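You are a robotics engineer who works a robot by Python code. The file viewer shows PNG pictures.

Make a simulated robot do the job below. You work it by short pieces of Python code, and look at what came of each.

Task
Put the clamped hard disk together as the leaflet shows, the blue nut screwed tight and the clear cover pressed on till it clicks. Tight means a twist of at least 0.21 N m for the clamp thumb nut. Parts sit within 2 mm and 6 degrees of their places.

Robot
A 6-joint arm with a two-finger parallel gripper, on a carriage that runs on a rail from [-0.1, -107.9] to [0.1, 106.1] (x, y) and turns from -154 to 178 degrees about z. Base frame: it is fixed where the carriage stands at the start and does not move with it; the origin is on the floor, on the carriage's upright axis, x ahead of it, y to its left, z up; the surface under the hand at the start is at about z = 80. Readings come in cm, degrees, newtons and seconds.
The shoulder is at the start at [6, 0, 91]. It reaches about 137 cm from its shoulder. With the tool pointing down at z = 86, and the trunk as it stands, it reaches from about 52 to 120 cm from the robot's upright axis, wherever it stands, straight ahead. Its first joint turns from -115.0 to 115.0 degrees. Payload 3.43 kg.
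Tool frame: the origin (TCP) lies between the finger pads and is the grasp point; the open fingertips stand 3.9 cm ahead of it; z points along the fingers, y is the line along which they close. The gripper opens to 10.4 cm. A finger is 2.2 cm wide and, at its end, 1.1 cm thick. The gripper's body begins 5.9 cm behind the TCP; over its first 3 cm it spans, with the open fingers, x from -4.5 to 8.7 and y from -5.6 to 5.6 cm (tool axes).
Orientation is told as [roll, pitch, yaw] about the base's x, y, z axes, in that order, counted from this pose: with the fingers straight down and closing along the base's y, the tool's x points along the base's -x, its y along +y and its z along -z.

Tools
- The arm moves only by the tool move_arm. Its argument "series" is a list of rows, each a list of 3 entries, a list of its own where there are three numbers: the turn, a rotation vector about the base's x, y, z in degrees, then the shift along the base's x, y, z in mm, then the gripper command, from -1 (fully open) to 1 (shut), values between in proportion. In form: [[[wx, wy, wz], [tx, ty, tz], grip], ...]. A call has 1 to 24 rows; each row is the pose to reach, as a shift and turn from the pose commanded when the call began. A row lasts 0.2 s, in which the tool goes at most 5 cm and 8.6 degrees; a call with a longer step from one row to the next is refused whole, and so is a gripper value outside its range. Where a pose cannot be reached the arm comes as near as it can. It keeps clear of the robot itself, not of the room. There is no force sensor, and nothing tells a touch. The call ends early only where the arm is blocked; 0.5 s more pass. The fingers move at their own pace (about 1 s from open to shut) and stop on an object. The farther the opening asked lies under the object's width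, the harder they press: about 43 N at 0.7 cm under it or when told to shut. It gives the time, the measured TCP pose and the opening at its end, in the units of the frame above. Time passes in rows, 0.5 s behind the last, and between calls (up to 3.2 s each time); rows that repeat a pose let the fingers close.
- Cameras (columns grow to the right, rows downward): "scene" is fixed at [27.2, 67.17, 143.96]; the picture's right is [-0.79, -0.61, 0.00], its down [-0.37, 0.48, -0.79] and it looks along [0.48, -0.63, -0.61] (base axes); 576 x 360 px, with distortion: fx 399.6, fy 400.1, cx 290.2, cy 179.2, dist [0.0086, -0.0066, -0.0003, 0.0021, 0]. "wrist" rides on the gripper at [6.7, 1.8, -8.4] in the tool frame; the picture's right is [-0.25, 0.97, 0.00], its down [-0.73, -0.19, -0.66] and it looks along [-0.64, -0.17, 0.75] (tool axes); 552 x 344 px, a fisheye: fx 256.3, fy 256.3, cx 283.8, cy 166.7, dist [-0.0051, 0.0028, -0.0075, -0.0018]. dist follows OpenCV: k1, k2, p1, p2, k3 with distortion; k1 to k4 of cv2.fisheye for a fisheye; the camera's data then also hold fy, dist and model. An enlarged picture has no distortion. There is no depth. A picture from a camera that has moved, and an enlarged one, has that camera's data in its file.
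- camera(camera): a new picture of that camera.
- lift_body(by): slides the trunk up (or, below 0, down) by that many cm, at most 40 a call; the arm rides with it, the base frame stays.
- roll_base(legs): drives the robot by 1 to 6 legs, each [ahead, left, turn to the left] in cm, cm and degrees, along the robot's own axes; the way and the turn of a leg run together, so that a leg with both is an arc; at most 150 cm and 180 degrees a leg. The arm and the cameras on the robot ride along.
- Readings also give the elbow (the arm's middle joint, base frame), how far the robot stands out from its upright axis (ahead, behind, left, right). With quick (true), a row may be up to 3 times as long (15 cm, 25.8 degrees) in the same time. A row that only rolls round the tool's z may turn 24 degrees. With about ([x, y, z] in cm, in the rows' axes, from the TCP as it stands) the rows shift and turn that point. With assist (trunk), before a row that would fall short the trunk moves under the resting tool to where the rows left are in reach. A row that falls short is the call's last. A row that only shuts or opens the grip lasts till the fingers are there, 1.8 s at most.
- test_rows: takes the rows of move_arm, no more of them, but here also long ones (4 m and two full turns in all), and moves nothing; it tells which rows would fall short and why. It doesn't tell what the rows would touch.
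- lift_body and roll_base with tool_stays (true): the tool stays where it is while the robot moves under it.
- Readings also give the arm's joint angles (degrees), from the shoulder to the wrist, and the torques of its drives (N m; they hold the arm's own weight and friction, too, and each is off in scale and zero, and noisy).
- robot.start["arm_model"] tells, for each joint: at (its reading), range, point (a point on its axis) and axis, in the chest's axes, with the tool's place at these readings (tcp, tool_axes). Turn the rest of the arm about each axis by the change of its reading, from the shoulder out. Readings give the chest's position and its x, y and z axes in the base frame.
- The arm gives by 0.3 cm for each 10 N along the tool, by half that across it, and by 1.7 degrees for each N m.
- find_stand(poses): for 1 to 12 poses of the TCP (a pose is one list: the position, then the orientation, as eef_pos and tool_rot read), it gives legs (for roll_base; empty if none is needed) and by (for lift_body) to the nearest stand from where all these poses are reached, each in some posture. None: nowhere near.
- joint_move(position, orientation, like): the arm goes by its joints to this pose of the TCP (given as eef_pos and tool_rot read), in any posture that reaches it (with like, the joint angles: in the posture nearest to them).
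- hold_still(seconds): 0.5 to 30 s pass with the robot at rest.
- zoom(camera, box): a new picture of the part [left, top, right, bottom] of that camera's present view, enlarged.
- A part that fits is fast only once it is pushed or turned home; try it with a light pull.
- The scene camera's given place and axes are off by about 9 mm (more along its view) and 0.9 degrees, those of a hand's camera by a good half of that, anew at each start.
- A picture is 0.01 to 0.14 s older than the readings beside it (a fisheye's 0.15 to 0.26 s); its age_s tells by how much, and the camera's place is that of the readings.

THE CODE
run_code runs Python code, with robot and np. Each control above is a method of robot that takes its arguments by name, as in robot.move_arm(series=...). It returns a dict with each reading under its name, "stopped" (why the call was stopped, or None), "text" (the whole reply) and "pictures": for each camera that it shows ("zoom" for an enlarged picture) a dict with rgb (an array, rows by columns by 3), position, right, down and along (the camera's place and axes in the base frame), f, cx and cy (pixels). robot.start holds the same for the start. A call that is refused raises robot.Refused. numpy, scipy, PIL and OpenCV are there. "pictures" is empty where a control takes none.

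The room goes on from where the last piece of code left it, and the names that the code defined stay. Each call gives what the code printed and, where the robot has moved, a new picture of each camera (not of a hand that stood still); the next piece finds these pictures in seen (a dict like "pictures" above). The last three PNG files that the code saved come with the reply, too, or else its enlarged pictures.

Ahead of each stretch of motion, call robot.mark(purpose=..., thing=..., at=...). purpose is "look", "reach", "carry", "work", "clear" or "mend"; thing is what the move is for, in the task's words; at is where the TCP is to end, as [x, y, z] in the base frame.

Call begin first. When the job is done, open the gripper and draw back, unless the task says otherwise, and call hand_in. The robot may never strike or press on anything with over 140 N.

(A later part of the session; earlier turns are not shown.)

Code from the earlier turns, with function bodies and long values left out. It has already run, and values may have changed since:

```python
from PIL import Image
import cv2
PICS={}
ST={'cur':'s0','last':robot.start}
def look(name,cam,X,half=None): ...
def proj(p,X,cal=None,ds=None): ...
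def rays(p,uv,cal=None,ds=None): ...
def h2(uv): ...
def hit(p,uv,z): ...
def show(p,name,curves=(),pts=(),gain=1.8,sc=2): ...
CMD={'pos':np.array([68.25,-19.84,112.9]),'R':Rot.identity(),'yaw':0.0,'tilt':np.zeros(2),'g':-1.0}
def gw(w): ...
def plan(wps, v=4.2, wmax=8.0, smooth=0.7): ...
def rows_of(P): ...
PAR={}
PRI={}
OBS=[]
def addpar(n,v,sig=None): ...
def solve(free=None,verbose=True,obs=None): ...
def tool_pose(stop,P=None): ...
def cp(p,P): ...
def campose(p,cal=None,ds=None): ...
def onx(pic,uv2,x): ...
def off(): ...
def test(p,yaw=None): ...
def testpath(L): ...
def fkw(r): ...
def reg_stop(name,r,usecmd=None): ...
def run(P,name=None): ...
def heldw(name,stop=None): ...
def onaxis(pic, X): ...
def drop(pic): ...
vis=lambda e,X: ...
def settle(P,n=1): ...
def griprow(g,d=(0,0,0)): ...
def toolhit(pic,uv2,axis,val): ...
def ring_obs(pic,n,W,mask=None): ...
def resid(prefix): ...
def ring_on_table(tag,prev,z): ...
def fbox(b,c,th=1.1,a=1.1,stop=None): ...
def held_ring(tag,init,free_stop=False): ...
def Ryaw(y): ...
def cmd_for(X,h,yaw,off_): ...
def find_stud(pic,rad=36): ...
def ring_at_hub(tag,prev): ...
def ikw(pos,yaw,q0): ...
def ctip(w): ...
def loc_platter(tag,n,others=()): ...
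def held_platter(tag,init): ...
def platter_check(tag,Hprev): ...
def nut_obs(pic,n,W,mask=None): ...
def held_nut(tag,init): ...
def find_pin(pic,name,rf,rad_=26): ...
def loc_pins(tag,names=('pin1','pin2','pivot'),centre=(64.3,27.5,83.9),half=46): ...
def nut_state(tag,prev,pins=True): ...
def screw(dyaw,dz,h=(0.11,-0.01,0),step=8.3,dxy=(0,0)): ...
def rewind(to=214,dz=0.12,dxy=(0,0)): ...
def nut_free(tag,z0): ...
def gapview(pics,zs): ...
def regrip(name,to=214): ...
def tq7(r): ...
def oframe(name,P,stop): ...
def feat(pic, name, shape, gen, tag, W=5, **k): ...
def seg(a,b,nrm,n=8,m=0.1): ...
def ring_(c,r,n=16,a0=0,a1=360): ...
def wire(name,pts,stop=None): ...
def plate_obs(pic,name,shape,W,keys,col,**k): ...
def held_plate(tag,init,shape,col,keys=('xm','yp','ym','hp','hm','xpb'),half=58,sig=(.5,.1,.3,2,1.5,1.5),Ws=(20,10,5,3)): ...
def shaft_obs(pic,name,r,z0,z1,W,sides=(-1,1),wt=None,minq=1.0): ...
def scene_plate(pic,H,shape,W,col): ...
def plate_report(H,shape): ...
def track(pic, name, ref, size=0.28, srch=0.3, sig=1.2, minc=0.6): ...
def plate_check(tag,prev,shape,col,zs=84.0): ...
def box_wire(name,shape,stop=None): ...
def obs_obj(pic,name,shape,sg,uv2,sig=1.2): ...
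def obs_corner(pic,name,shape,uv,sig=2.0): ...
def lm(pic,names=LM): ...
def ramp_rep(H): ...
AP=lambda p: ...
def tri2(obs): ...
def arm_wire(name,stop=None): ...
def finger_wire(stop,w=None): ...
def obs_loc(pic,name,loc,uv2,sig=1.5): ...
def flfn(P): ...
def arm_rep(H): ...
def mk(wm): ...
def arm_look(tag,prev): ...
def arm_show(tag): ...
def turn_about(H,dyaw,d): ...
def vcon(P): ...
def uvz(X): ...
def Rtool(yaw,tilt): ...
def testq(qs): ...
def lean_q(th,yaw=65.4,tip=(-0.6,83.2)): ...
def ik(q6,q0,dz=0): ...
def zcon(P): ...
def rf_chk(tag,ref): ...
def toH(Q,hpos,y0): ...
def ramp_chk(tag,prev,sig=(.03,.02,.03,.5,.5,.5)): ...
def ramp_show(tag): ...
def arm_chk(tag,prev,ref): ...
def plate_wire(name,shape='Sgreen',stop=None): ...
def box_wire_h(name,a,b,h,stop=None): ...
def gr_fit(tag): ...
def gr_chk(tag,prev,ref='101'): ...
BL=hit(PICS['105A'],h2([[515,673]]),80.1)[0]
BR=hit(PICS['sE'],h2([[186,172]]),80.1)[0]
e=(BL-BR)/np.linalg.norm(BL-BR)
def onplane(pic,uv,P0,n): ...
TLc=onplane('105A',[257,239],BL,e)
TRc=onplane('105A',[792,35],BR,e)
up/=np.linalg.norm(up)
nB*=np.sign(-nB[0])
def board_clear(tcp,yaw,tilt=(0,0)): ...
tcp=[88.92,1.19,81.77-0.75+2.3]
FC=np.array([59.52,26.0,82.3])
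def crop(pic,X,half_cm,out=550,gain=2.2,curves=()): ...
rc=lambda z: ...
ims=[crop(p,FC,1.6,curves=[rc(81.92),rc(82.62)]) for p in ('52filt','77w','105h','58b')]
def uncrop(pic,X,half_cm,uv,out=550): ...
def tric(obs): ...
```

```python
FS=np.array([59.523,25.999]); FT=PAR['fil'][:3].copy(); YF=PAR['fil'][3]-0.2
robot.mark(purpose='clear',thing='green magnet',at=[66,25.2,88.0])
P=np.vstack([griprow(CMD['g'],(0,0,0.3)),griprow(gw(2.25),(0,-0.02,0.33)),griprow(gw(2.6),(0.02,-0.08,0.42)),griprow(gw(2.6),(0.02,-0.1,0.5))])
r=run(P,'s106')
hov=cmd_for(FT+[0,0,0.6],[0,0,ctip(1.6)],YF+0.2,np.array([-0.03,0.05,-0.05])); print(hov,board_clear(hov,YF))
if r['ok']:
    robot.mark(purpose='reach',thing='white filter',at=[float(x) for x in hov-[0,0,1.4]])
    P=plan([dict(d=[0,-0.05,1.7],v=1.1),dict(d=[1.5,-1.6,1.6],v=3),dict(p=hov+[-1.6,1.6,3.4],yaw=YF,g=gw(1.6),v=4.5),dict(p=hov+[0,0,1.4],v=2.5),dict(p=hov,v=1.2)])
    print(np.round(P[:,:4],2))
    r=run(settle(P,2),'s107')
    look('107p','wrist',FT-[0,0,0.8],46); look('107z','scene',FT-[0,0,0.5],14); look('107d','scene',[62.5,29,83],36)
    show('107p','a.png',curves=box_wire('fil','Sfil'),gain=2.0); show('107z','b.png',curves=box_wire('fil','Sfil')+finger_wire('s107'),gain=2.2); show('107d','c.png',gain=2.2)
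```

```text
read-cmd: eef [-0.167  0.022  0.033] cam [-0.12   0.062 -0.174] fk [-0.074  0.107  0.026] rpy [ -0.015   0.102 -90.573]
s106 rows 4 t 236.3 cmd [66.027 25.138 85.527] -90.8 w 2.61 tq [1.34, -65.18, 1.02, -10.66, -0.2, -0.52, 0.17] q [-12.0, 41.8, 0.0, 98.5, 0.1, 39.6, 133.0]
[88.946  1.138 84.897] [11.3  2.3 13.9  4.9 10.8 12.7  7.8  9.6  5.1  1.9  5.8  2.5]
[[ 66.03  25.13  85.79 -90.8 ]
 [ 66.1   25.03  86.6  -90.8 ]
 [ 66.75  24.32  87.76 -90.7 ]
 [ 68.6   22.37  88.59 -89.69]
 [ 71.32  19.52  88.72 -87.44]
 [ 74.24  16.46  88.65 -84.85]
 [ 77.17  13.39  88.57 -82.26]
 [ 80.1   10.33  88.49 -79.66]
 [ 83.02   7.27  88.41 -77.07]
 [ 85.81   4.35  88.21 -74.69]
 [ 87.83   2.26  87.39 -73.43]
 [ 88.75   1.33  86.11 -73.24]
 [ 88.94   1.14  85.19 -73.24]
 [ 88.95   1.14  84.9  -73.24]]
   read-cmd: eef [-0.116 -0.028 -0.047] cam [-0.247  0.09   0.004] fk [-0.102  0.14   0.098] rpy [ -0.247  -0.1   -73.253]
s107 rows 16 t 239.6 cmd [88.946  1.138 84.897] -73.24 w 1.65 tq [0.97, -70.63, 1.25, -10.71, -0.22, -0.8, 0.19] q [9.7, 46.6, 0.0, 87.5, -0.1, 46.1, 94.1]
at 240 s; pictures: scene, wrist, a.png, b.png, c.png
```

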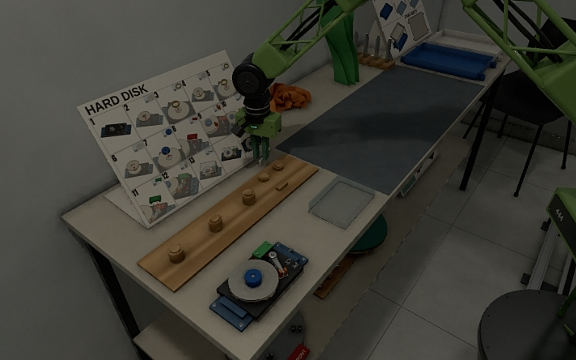

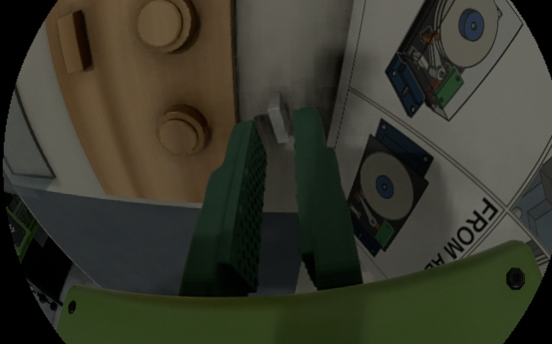

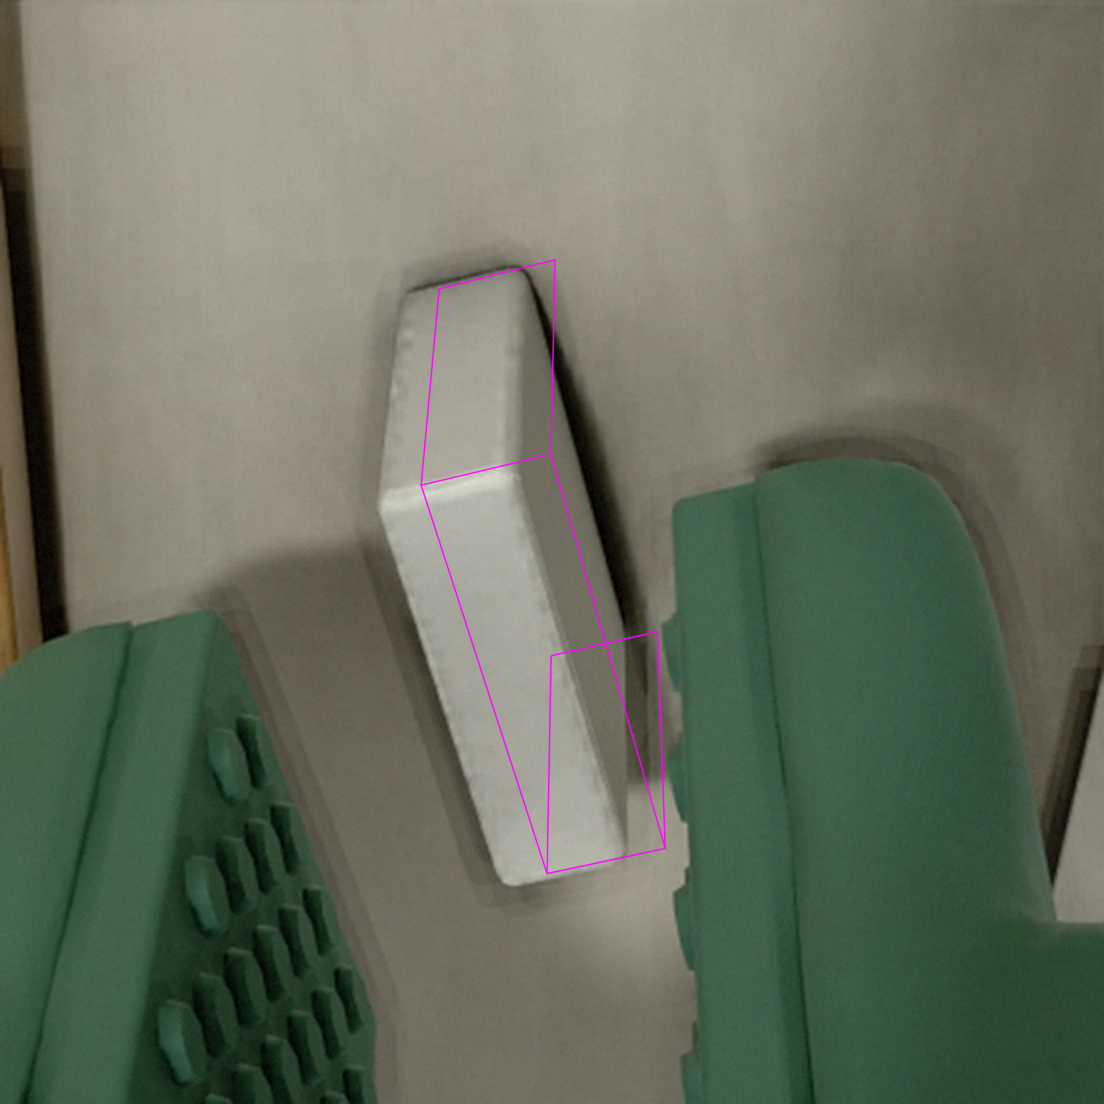

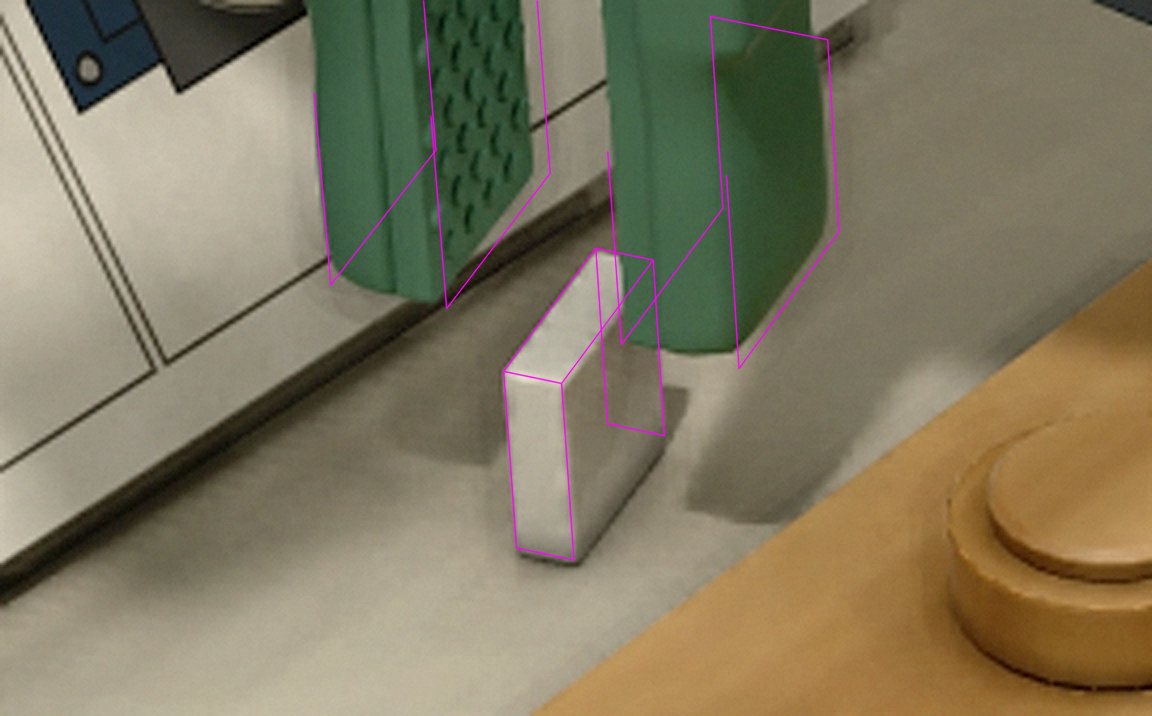

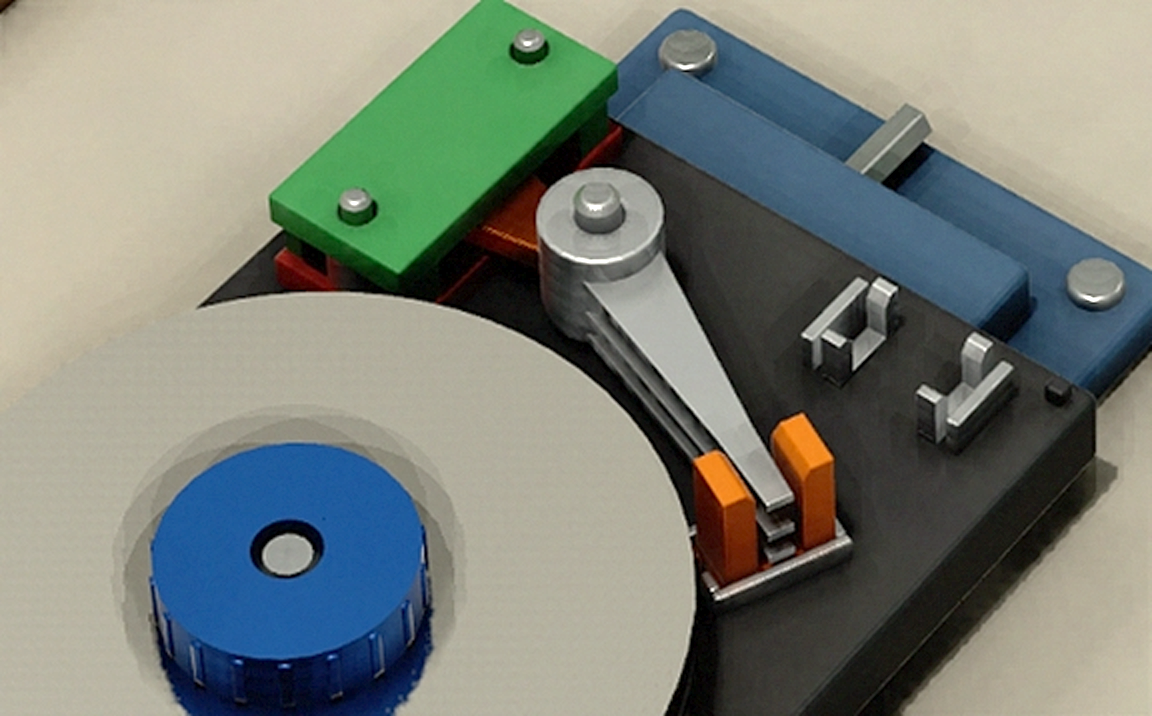

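```python
PRI['Ds107']=(np.zeros(6),np.array([.12]*3+[.12]*3))
for sg,uv in [((-1,-1,-1),(405,293)),((-1,1,-1),(525,265)),((-1,-1,0),(378,501)),((-1,1,0),(517,470)),((1,-1,0),(503,888)),((1,1,0),(630,860))]: obs_obj('107p','fil','Sfil',sg,uv,2)
for sg,uv in [((-1,1,0),(504,372)),((-1,-1,0),(563,383)),((-1,1,-1),(517,553)),((-1,-1,-1),(577,564)),((1,1,0),(597,248))]: obs_obj('107z','fil','Sfil',sg,uv,1.5)
solve(free=['fil','Sfil','Ds107'])
R,t=tool_pose('s107'); hh=R.T@(PAR['fil'][:3]-t); print(hh,off())
dv=R@(hh-np.array([0.0,-0.015,1.55])); print(dv); dy=PAR['fil'][3]-np.degrees(np.arctan2(-R[1,0],-R[0,0])); print(dy)
tg=CMD['pos']+dv
r=run(settle(plan([dict(p=tg+[0,0,0.9],n=1,yaw=CMD['yaw']+dy),dict(p=tg,n=2)],smooth=0),2),'s108')
look('108p','wrist',PAR['fil'][:3]-[0,0,0.8],46); look('108z','scene',FT-[0,0,0.5],14)
show('108p','a.png',curves=box_wire('fil','Sfil'),gain=2.0); show('108z','b.png',curves=box_wire('fil','Sfil')+finger_wire('s108'),gain=2.2)
```

```text
fil [ 88.863   1.233  81.815 -73.484   0.     -0.   ] +- [0.024 0.027 0.026 0.352 0.01  0.01 ]
Sfil [0.987 0.283 1.931] +- [0.01  0.006 0.018]
Ds107 [ 0.107  0.034 -0.095 -0.021  0.01   0.016] +- [0.026 0.049 0.08  0.118 0.116 0.118]
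rms 0.61 bad [(('sE', 'fil(1, -1, -1)'), 1.6)]
[ 0.01  -0.021  3.012] [-0.048  0.102 -0.07 ]
[-0.014  0.003 -1.462]
-0.2469447884478484
   read-cmd: eef [-0.192  0.039 -0.035] cam [-0.12   0.103 -0.117] fk [-0.12   0.134  0.059] rpy [ -0.246  -0.066 -73.231]
s108 rows 5 t 240.7 cmd [88.932  1.141 83.435] -73.49 w 1.65 tq [1.74, -71.31, 1.9, -10.89, -0.05, -0.53, 0.27] q [9.7, 47.4, 0.0, 87.9, -0.1, 45.0, 94.1]
at 241 s; pictures: scene, wrist, a.png, b.png
```

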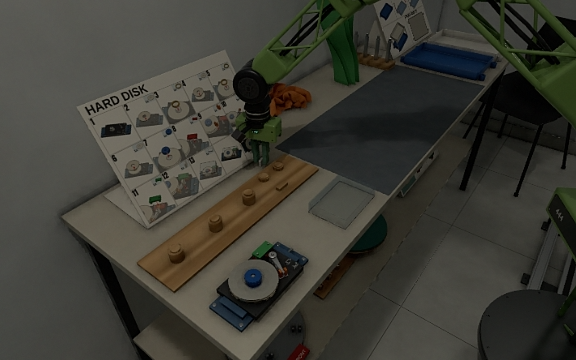

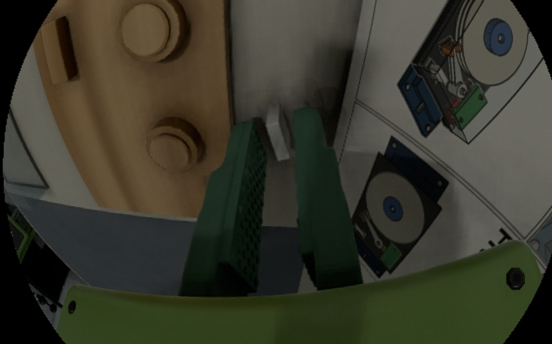

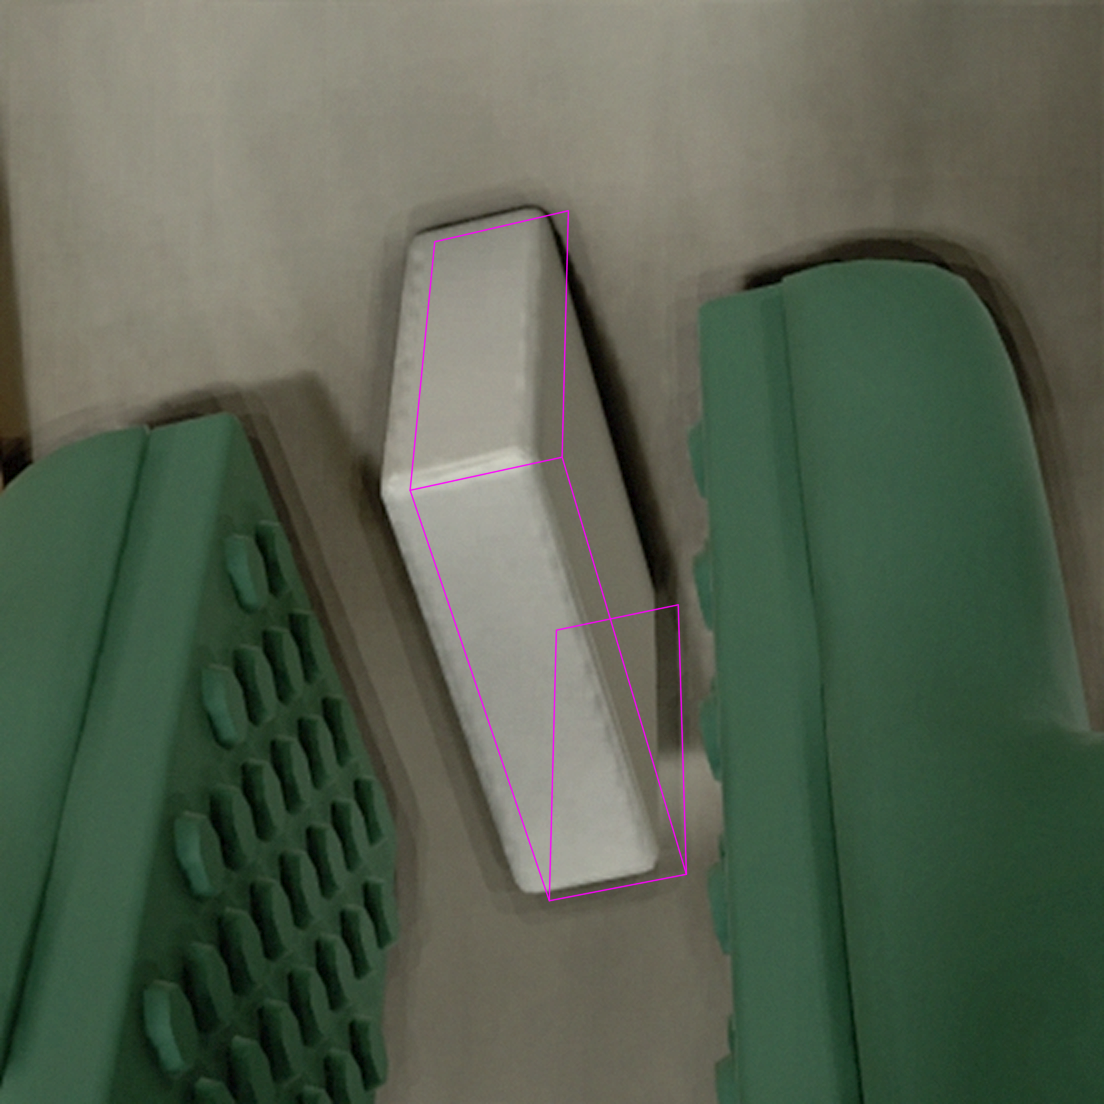

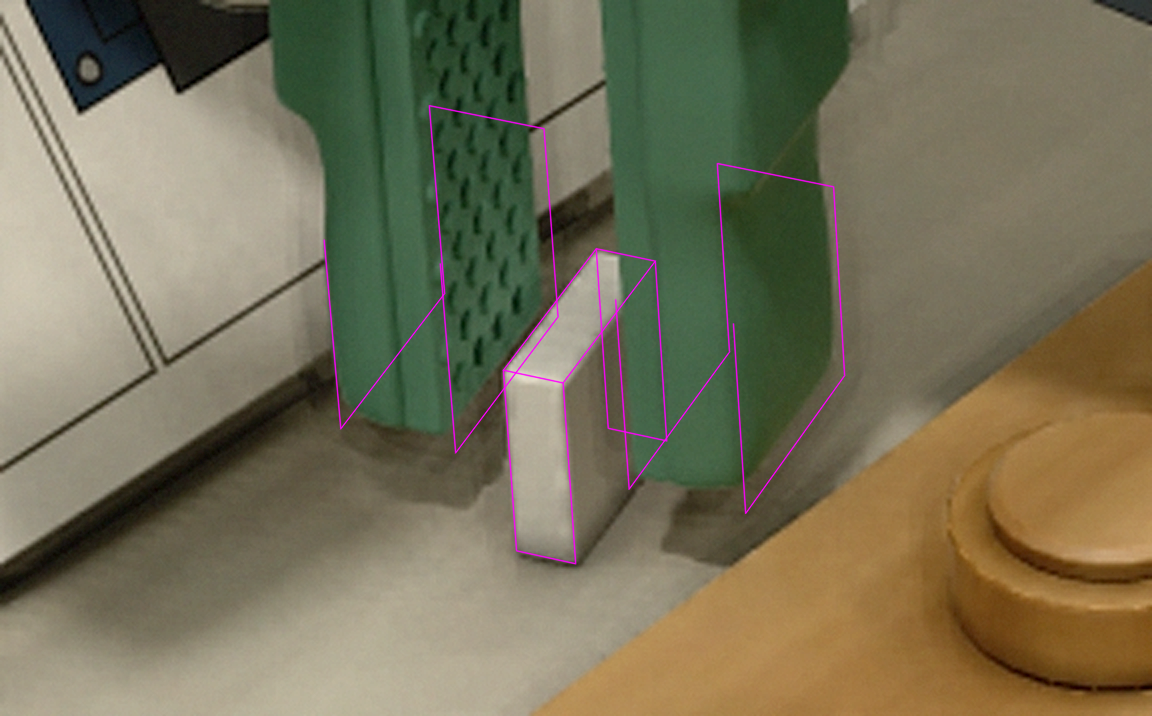

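```python
P=np.vstack([griprow(gw(1.0)),griprow(gw(0.55)),griprow(gw(0.1)),griprow(gw(0.1)),griprow(gw(0.1))])
r=run(P,'s109')
addpar('H109',[0.03,-0.015,1.6,0,0,0],[.15,.02,.12,.7,.7,.7]); PRI['Ds109']=(np.zeros(6),np.array([.1]*3+[.12]*3))
look('109p','wrist',wire('H109',[[0,0,-0.8]])[0],46); look('109z','scene',FT-[0,0,0.5],14)
show('109p','a.png',curves=box_wire('H109','Sfil'),gain=2.2); show('109z','b.png',curves=box_wire('H109','Sfil'),gain=2.2)
```

```text
read-cmd: eef [-0.202  0.039 -0.035] cam [-0.12   0.103 -0.126] fk [-0.11   0.144  0.059] rpy [ -0.246  -0.067 -73.23 ]
s109 rows 5 t 242.5 cmd [88.932  1.141 83.435] -73.49 w 0.61 tq [2.09, -71.05, 1.36, -11.44, -0.2, -0.57, 0.21] q [9.7, 47.4, 0.0, 87.9, -0.1, 45.0, 94.1]
at 243 s; pictures: scene, wrist, a.png, b.png
```

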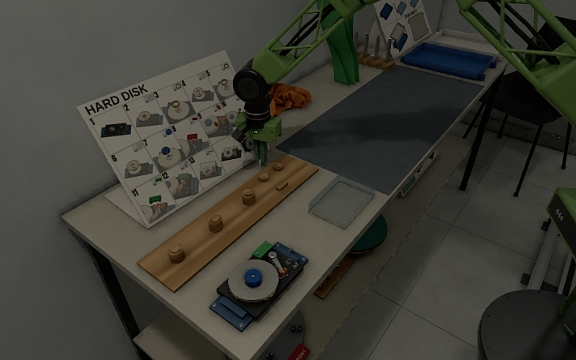

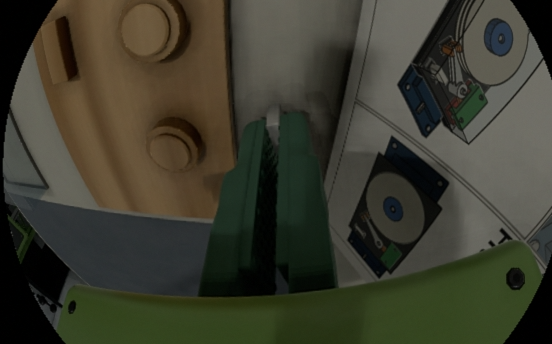

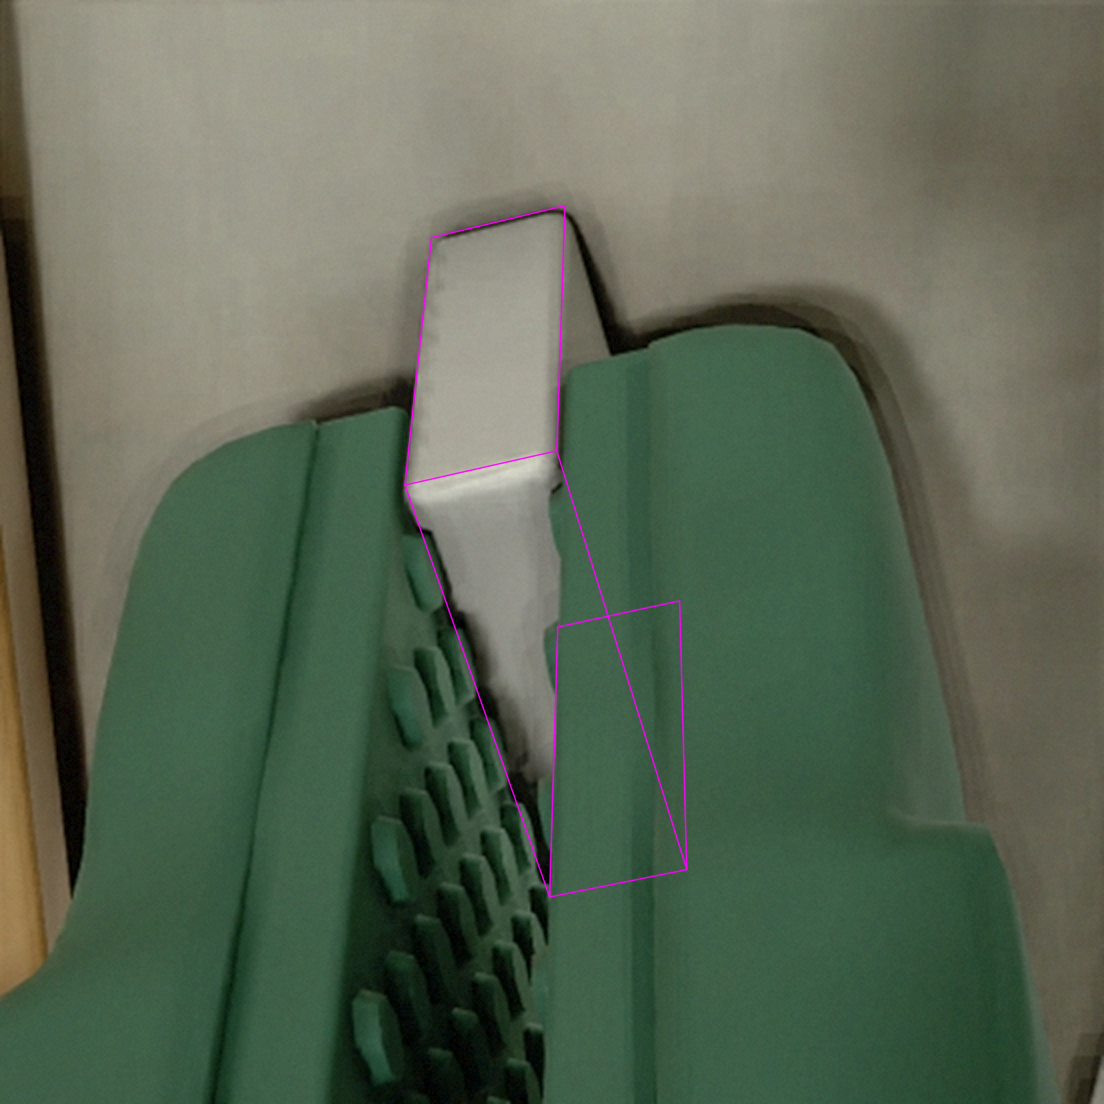

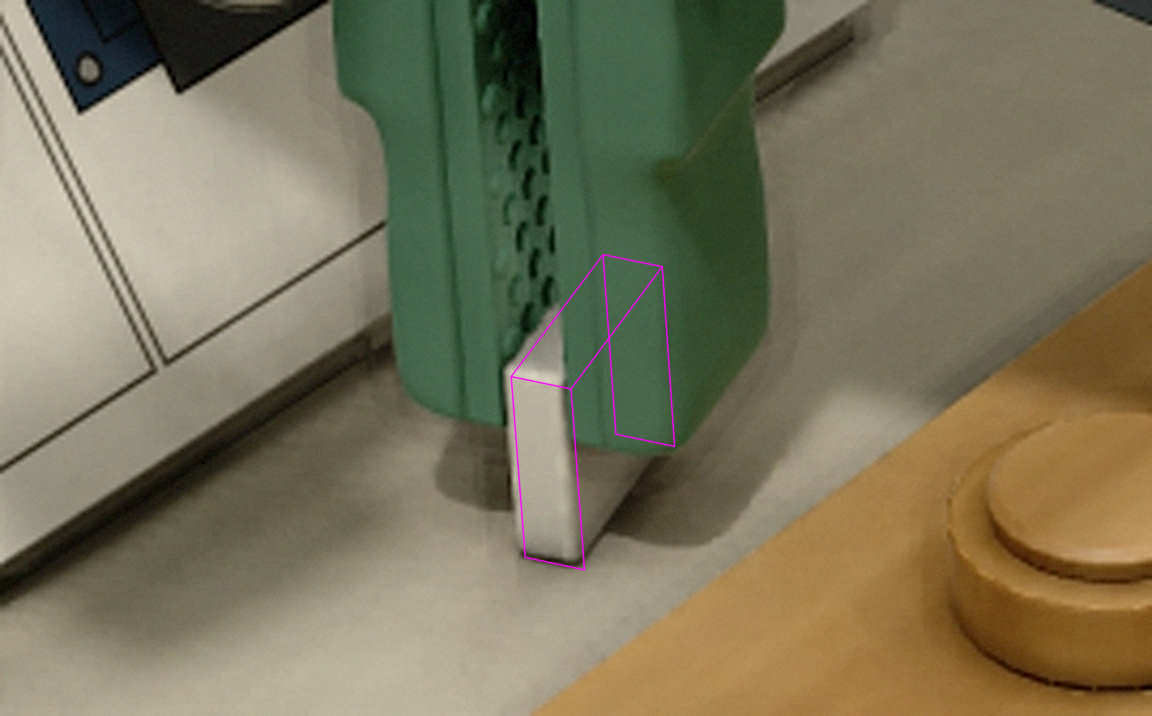

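```python
import inspect
print(PAR['H109'],PAR['Sfil'],PRI.get('H109'),PRI.get('Sfil'))
print([ (o['tag']) for o in OBS if o['tag'][0] in('109p','109z','108p','108z')])
show('109p','a.png',curves=[proj(PICS['109p'],w) for w in box_wire('H109','Sfil')] if False else None) if False else None
```

```text
[ 0.03  -0.015  1.6    0.     0.     0.   ] [0.987 0.283 1.931] (array([ 0.03 , -0.015,  1.6  ,  0.   ,  0.   ,  0.   ]), array([0.15, 0.02, 0.12, 0.7 , 0.7 , 0.7 ])) (array([1.03, 0.26, 2.  ]), array([0.1 , 0.05, 0.3 ]))
[]
at 243 s; pictures: none, as the robot has not moved
```

```python
print(ST['cur'], PICS['109p']['stop'], PICS['109z']['stop'])
bw=box_wire_h('H109',*PAR['Sfil'],'s109')
show('109p','a.png',curves=bw)
show('109p','b.png')
show('109z','c.png',curves=bw)
```

```text
s109 s109 s109
at 243 s; pictures: a.png, b.png, c.png
```

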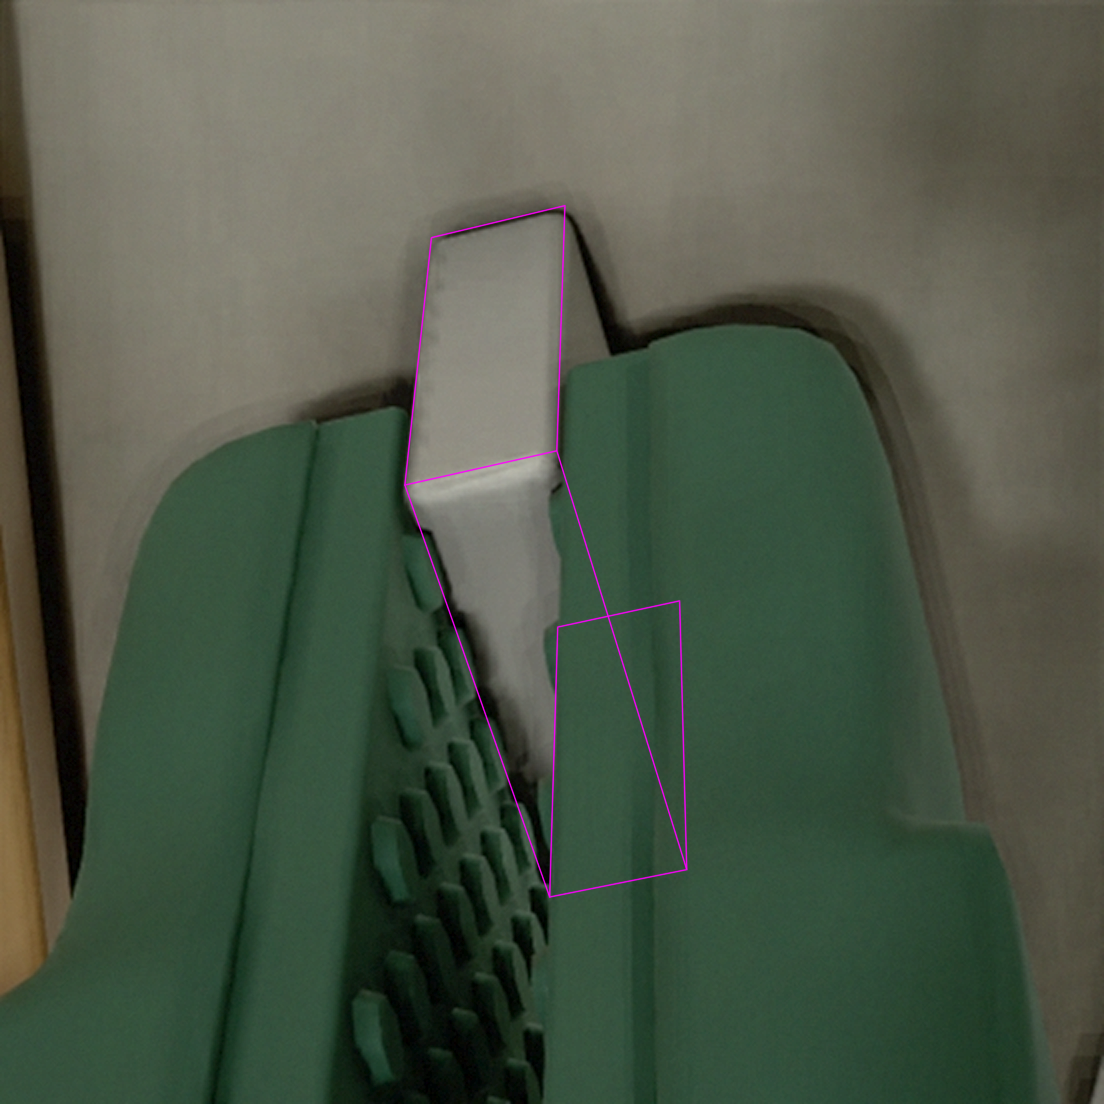

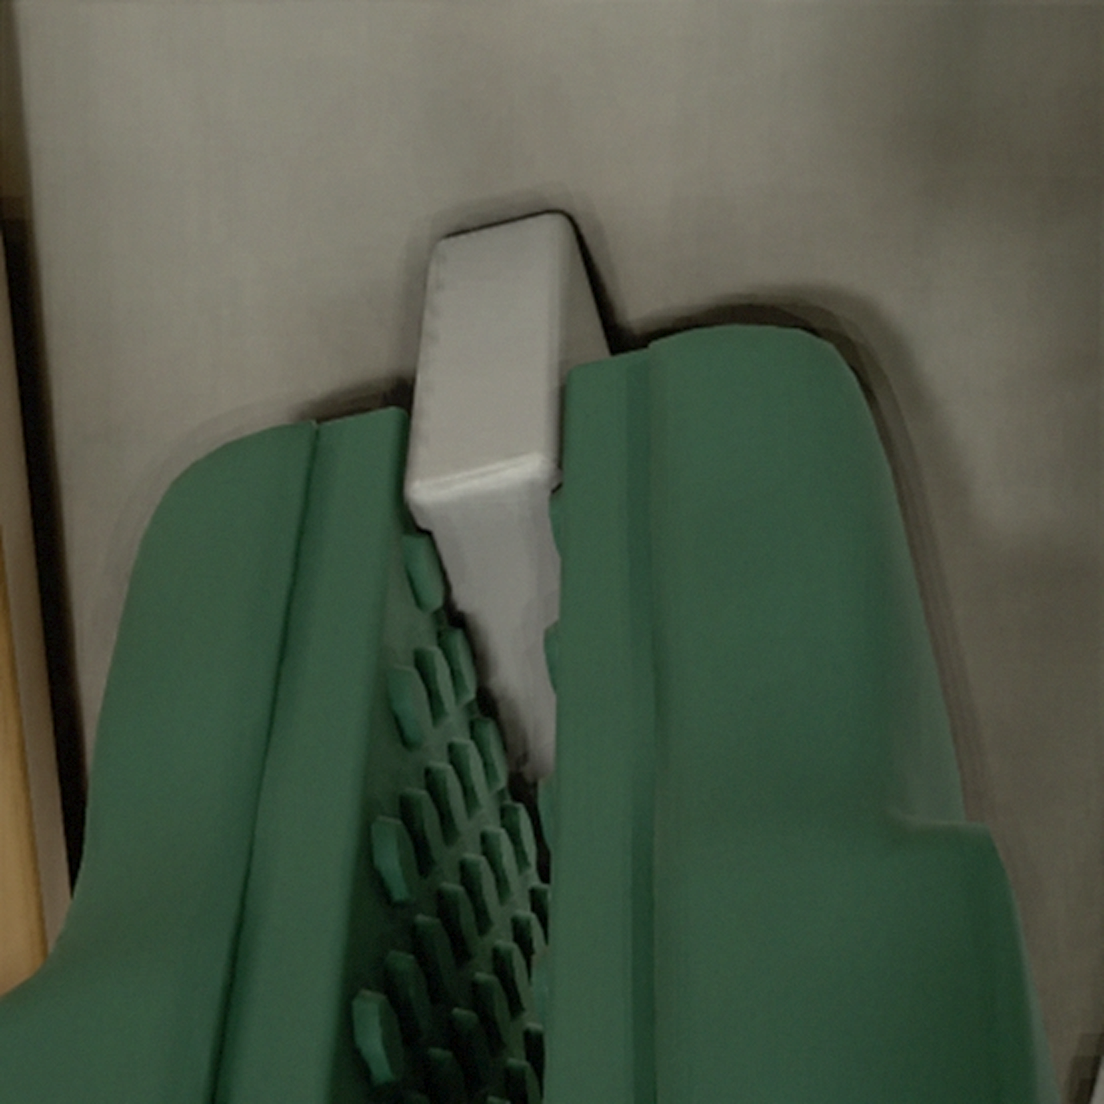

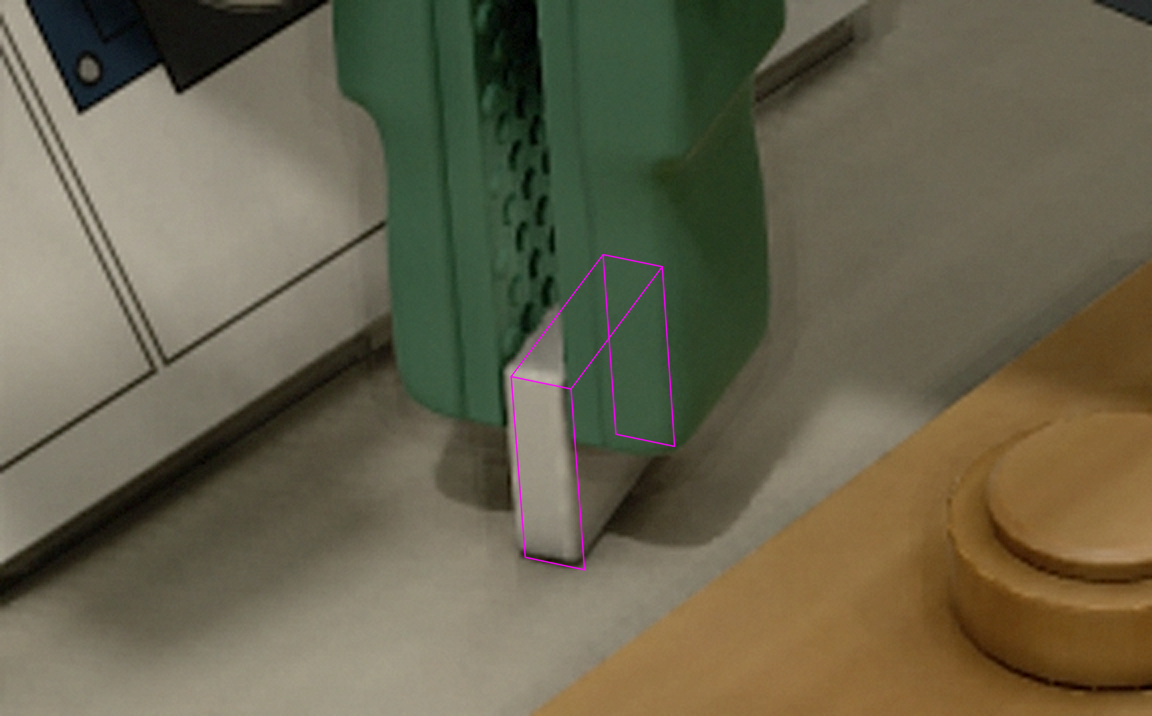

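```python
print(FS)
OFF=np.array([-0.1,0.08,-0.05])
hov=cmd_for([FS[0],FS[1],83.10+1.93],[-PAR['H109'][0],PAR['H109'][1],-PAR['H109'][2]],0.2,OFF)
print(hov)
P=plan([dict(d=(-0.3,0.1,3.5),v=2.5),dict(d=(-2.5,2.0,2.7)),dict(p=(hov[0]+2.5,hov[1]-2.5,89.3),yaw=0.2),dict(p=(hov[0],hov[1],88.2),v=2.5),dict(p=hov,v=1.0)])
P=settle(P,2)
for q in P: print(np.round(q[:4],2),board_clear(q[:3],q[3]).min())
print(robot.test_rows(series=rows_of(P[:24]))['text'])
```

```text
[59.523 25.999]
[59.593 25.934 83.48 ]
[ 88.88   1.16  84.07 -73.49] 1.5
[ 88.5    1.4   85.95 -73.49] 2.8
[ 87.05   2.52  88.24 -72.74] 5.3
[ 84.65   4.49  89.44 -68.48] 8.0
[ 82.08   6.65  89.58 -61.06] 10.4
[ 79.49   8.82  89.54 -53.14] 12.7
[ 76.91  10.99  89.51 -45.22] 15.0
[ 74.33  13.16  89.47 -37.3 ] 17.4
[ 71.74  15.33  89.43 -29.38] 19.8
[ 69.16  17.5   89.4  -21.46] 22.3
[ 66.58  19.67  89.36 -13.54] 24.7
[64.03 21.82 89.3  -5.91] 27.2
[61.79 23.8  89.   -0.95] 29.1
[60.24 25.28 88.33  0.19] 30.1
[59.65 25.88 87.43  0.2 ] 30.2
[59.59 25.93 86.45  0.2 ] 29.7
[59.59 25.93 85.46  0.2 ] 29.2
[59.59 25.93 84.48  0.2 ] 28.7
[59.59 25.93 83.73  0.2 ] 28.3
[59.59 25.93 83.48  0.2 ] 28.2
[59.59 25.93 83.48  0.2 ] 28.2
[59.59 25.93 83.48  0.2 ] 28.2
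every row is in reach
at 243 s; pictures: scene, wrist
```

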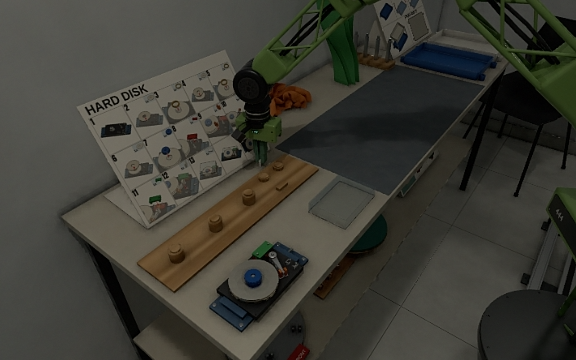

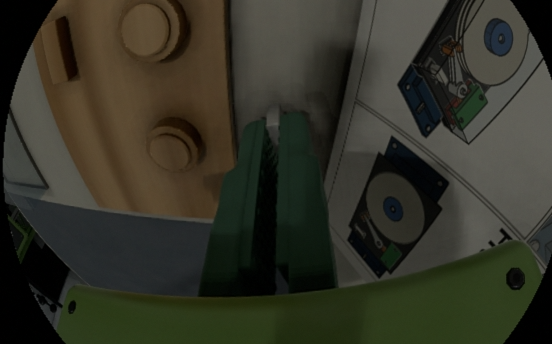

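```python
print(Ryaw(0))
hov=cmd_for([FS[0],FS[1],83.10+1.93],PAR['H109'],0.2,OFF)
print(hov)
P=plan([dict(d=(-0.3,0.1,3.5),v=2.5),dict(d=(-2.5,2.0,2.7)),dict(p=(hov[0]+2.5,hov[1]-2.5,89.3),yaw=0.2),dict(p=(hov[0],hov[1],88.2),v=2.5),dict(p=hov,v=1.0)])
P=settle(P,2)
for q in P: print(np.round(q[:4],2),board_clear(q[:3],q[3]).min())
print(robot.test_rows(series=rows_of(P[:24]))['text'])
```

```text
[[-1.  0.  0.]
 [ 0.  1.  0.]
 [ 0.  0. -1.]]
[59.653 25.934 86.68 ]
[ 88.88   1.16  84.06 -73.49] 1.5
[ 88.52   1.38  85.91 -73.49] 2.8
[ 87.12   2.47  88.19 -72.83] 5.2
[ 84.78   4.39  89.43 -68.79] 7.9
[ 82.25   6.51  89.58 -61.55] 10.2
[ 79.71   8.65  89.55 -53.75] 12.5
[ 77.17  10.79  89.51 -45.96] 14.8
[ 74.64  12.92  89.47 -38.16] 17.1
[ 72.1   15.06  89.44 -30.36] 19.5
[ 69.56  17.19  89.4  -22.57] 21.9
[ 67.03  19.33  89.37 -14.77] 24.3
[64.5  21.46 89.32 -7.1 ] 26.7
[62.22 23.46 89.09 -1.5 ] 28.8
[60.53 25.06 88.49  0.15] 29.9
[59.76 25.83 87.65  0.2 ] 30.2
[59.65 25.93 86.93  0.2 ] 29.9
[59.65 25.93 86.68  0.2 ] 29.8
[59.65 25.93 86.68  0.2 ] 29.8
[59.65 25.93 86.68  0.2 ] 29.8
every row is in reach
at 243 s; pictures: scene, wrist
```

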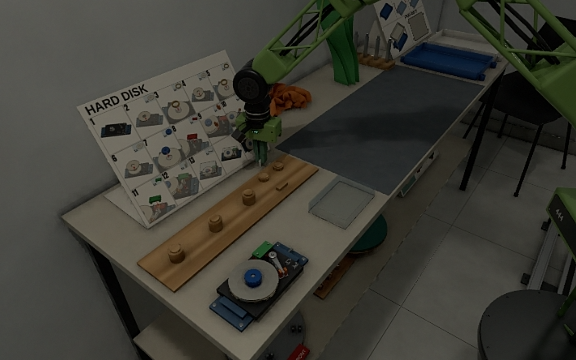

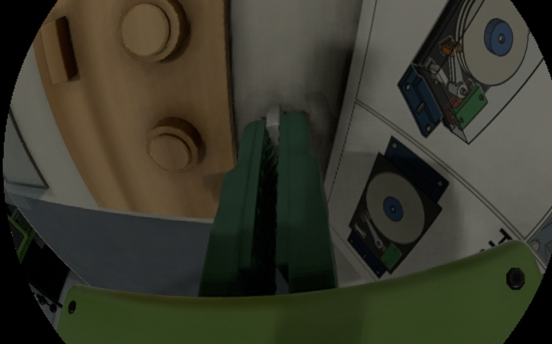

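```python
robot.mark(purpose='carry',thing='white filter',at=[float(FS[0]),float(FS[1]),85.45])
r=run(P,'s110')
look('110p','wrist',[FS[0],FS[1],83.0]); look('110z','scene',[FS[0],FS[1],83.0])
bw=box_wire_h('H109',*PAR['Sfil'],'s110')
show('110p','a.png',curves=bw,pts=lm('110p')); show('110z','b.png',curves=bw,pts=lm('110z'))
```

```text
read-cmd: eef [-0.023  0.026  0.   ] cam [-0.018 -0.051  0.049] fk [-0.047  0.071  0.18 ] rpy [-0.018 -0.219  0.304]
s110 rows 19 t 246.4 cmd [59.653 25.934 86.68 ] 0.2 w 0.61 tq [2.02, -61.87, 1.1, -9.74, -0.15, -0.61, 0.26] q [-15.6, 38.7, 0.0, 103.9, -0.3, 37.3, 46.0]
at 246 s; pictures: scene, wrist, a.png, b.png
```

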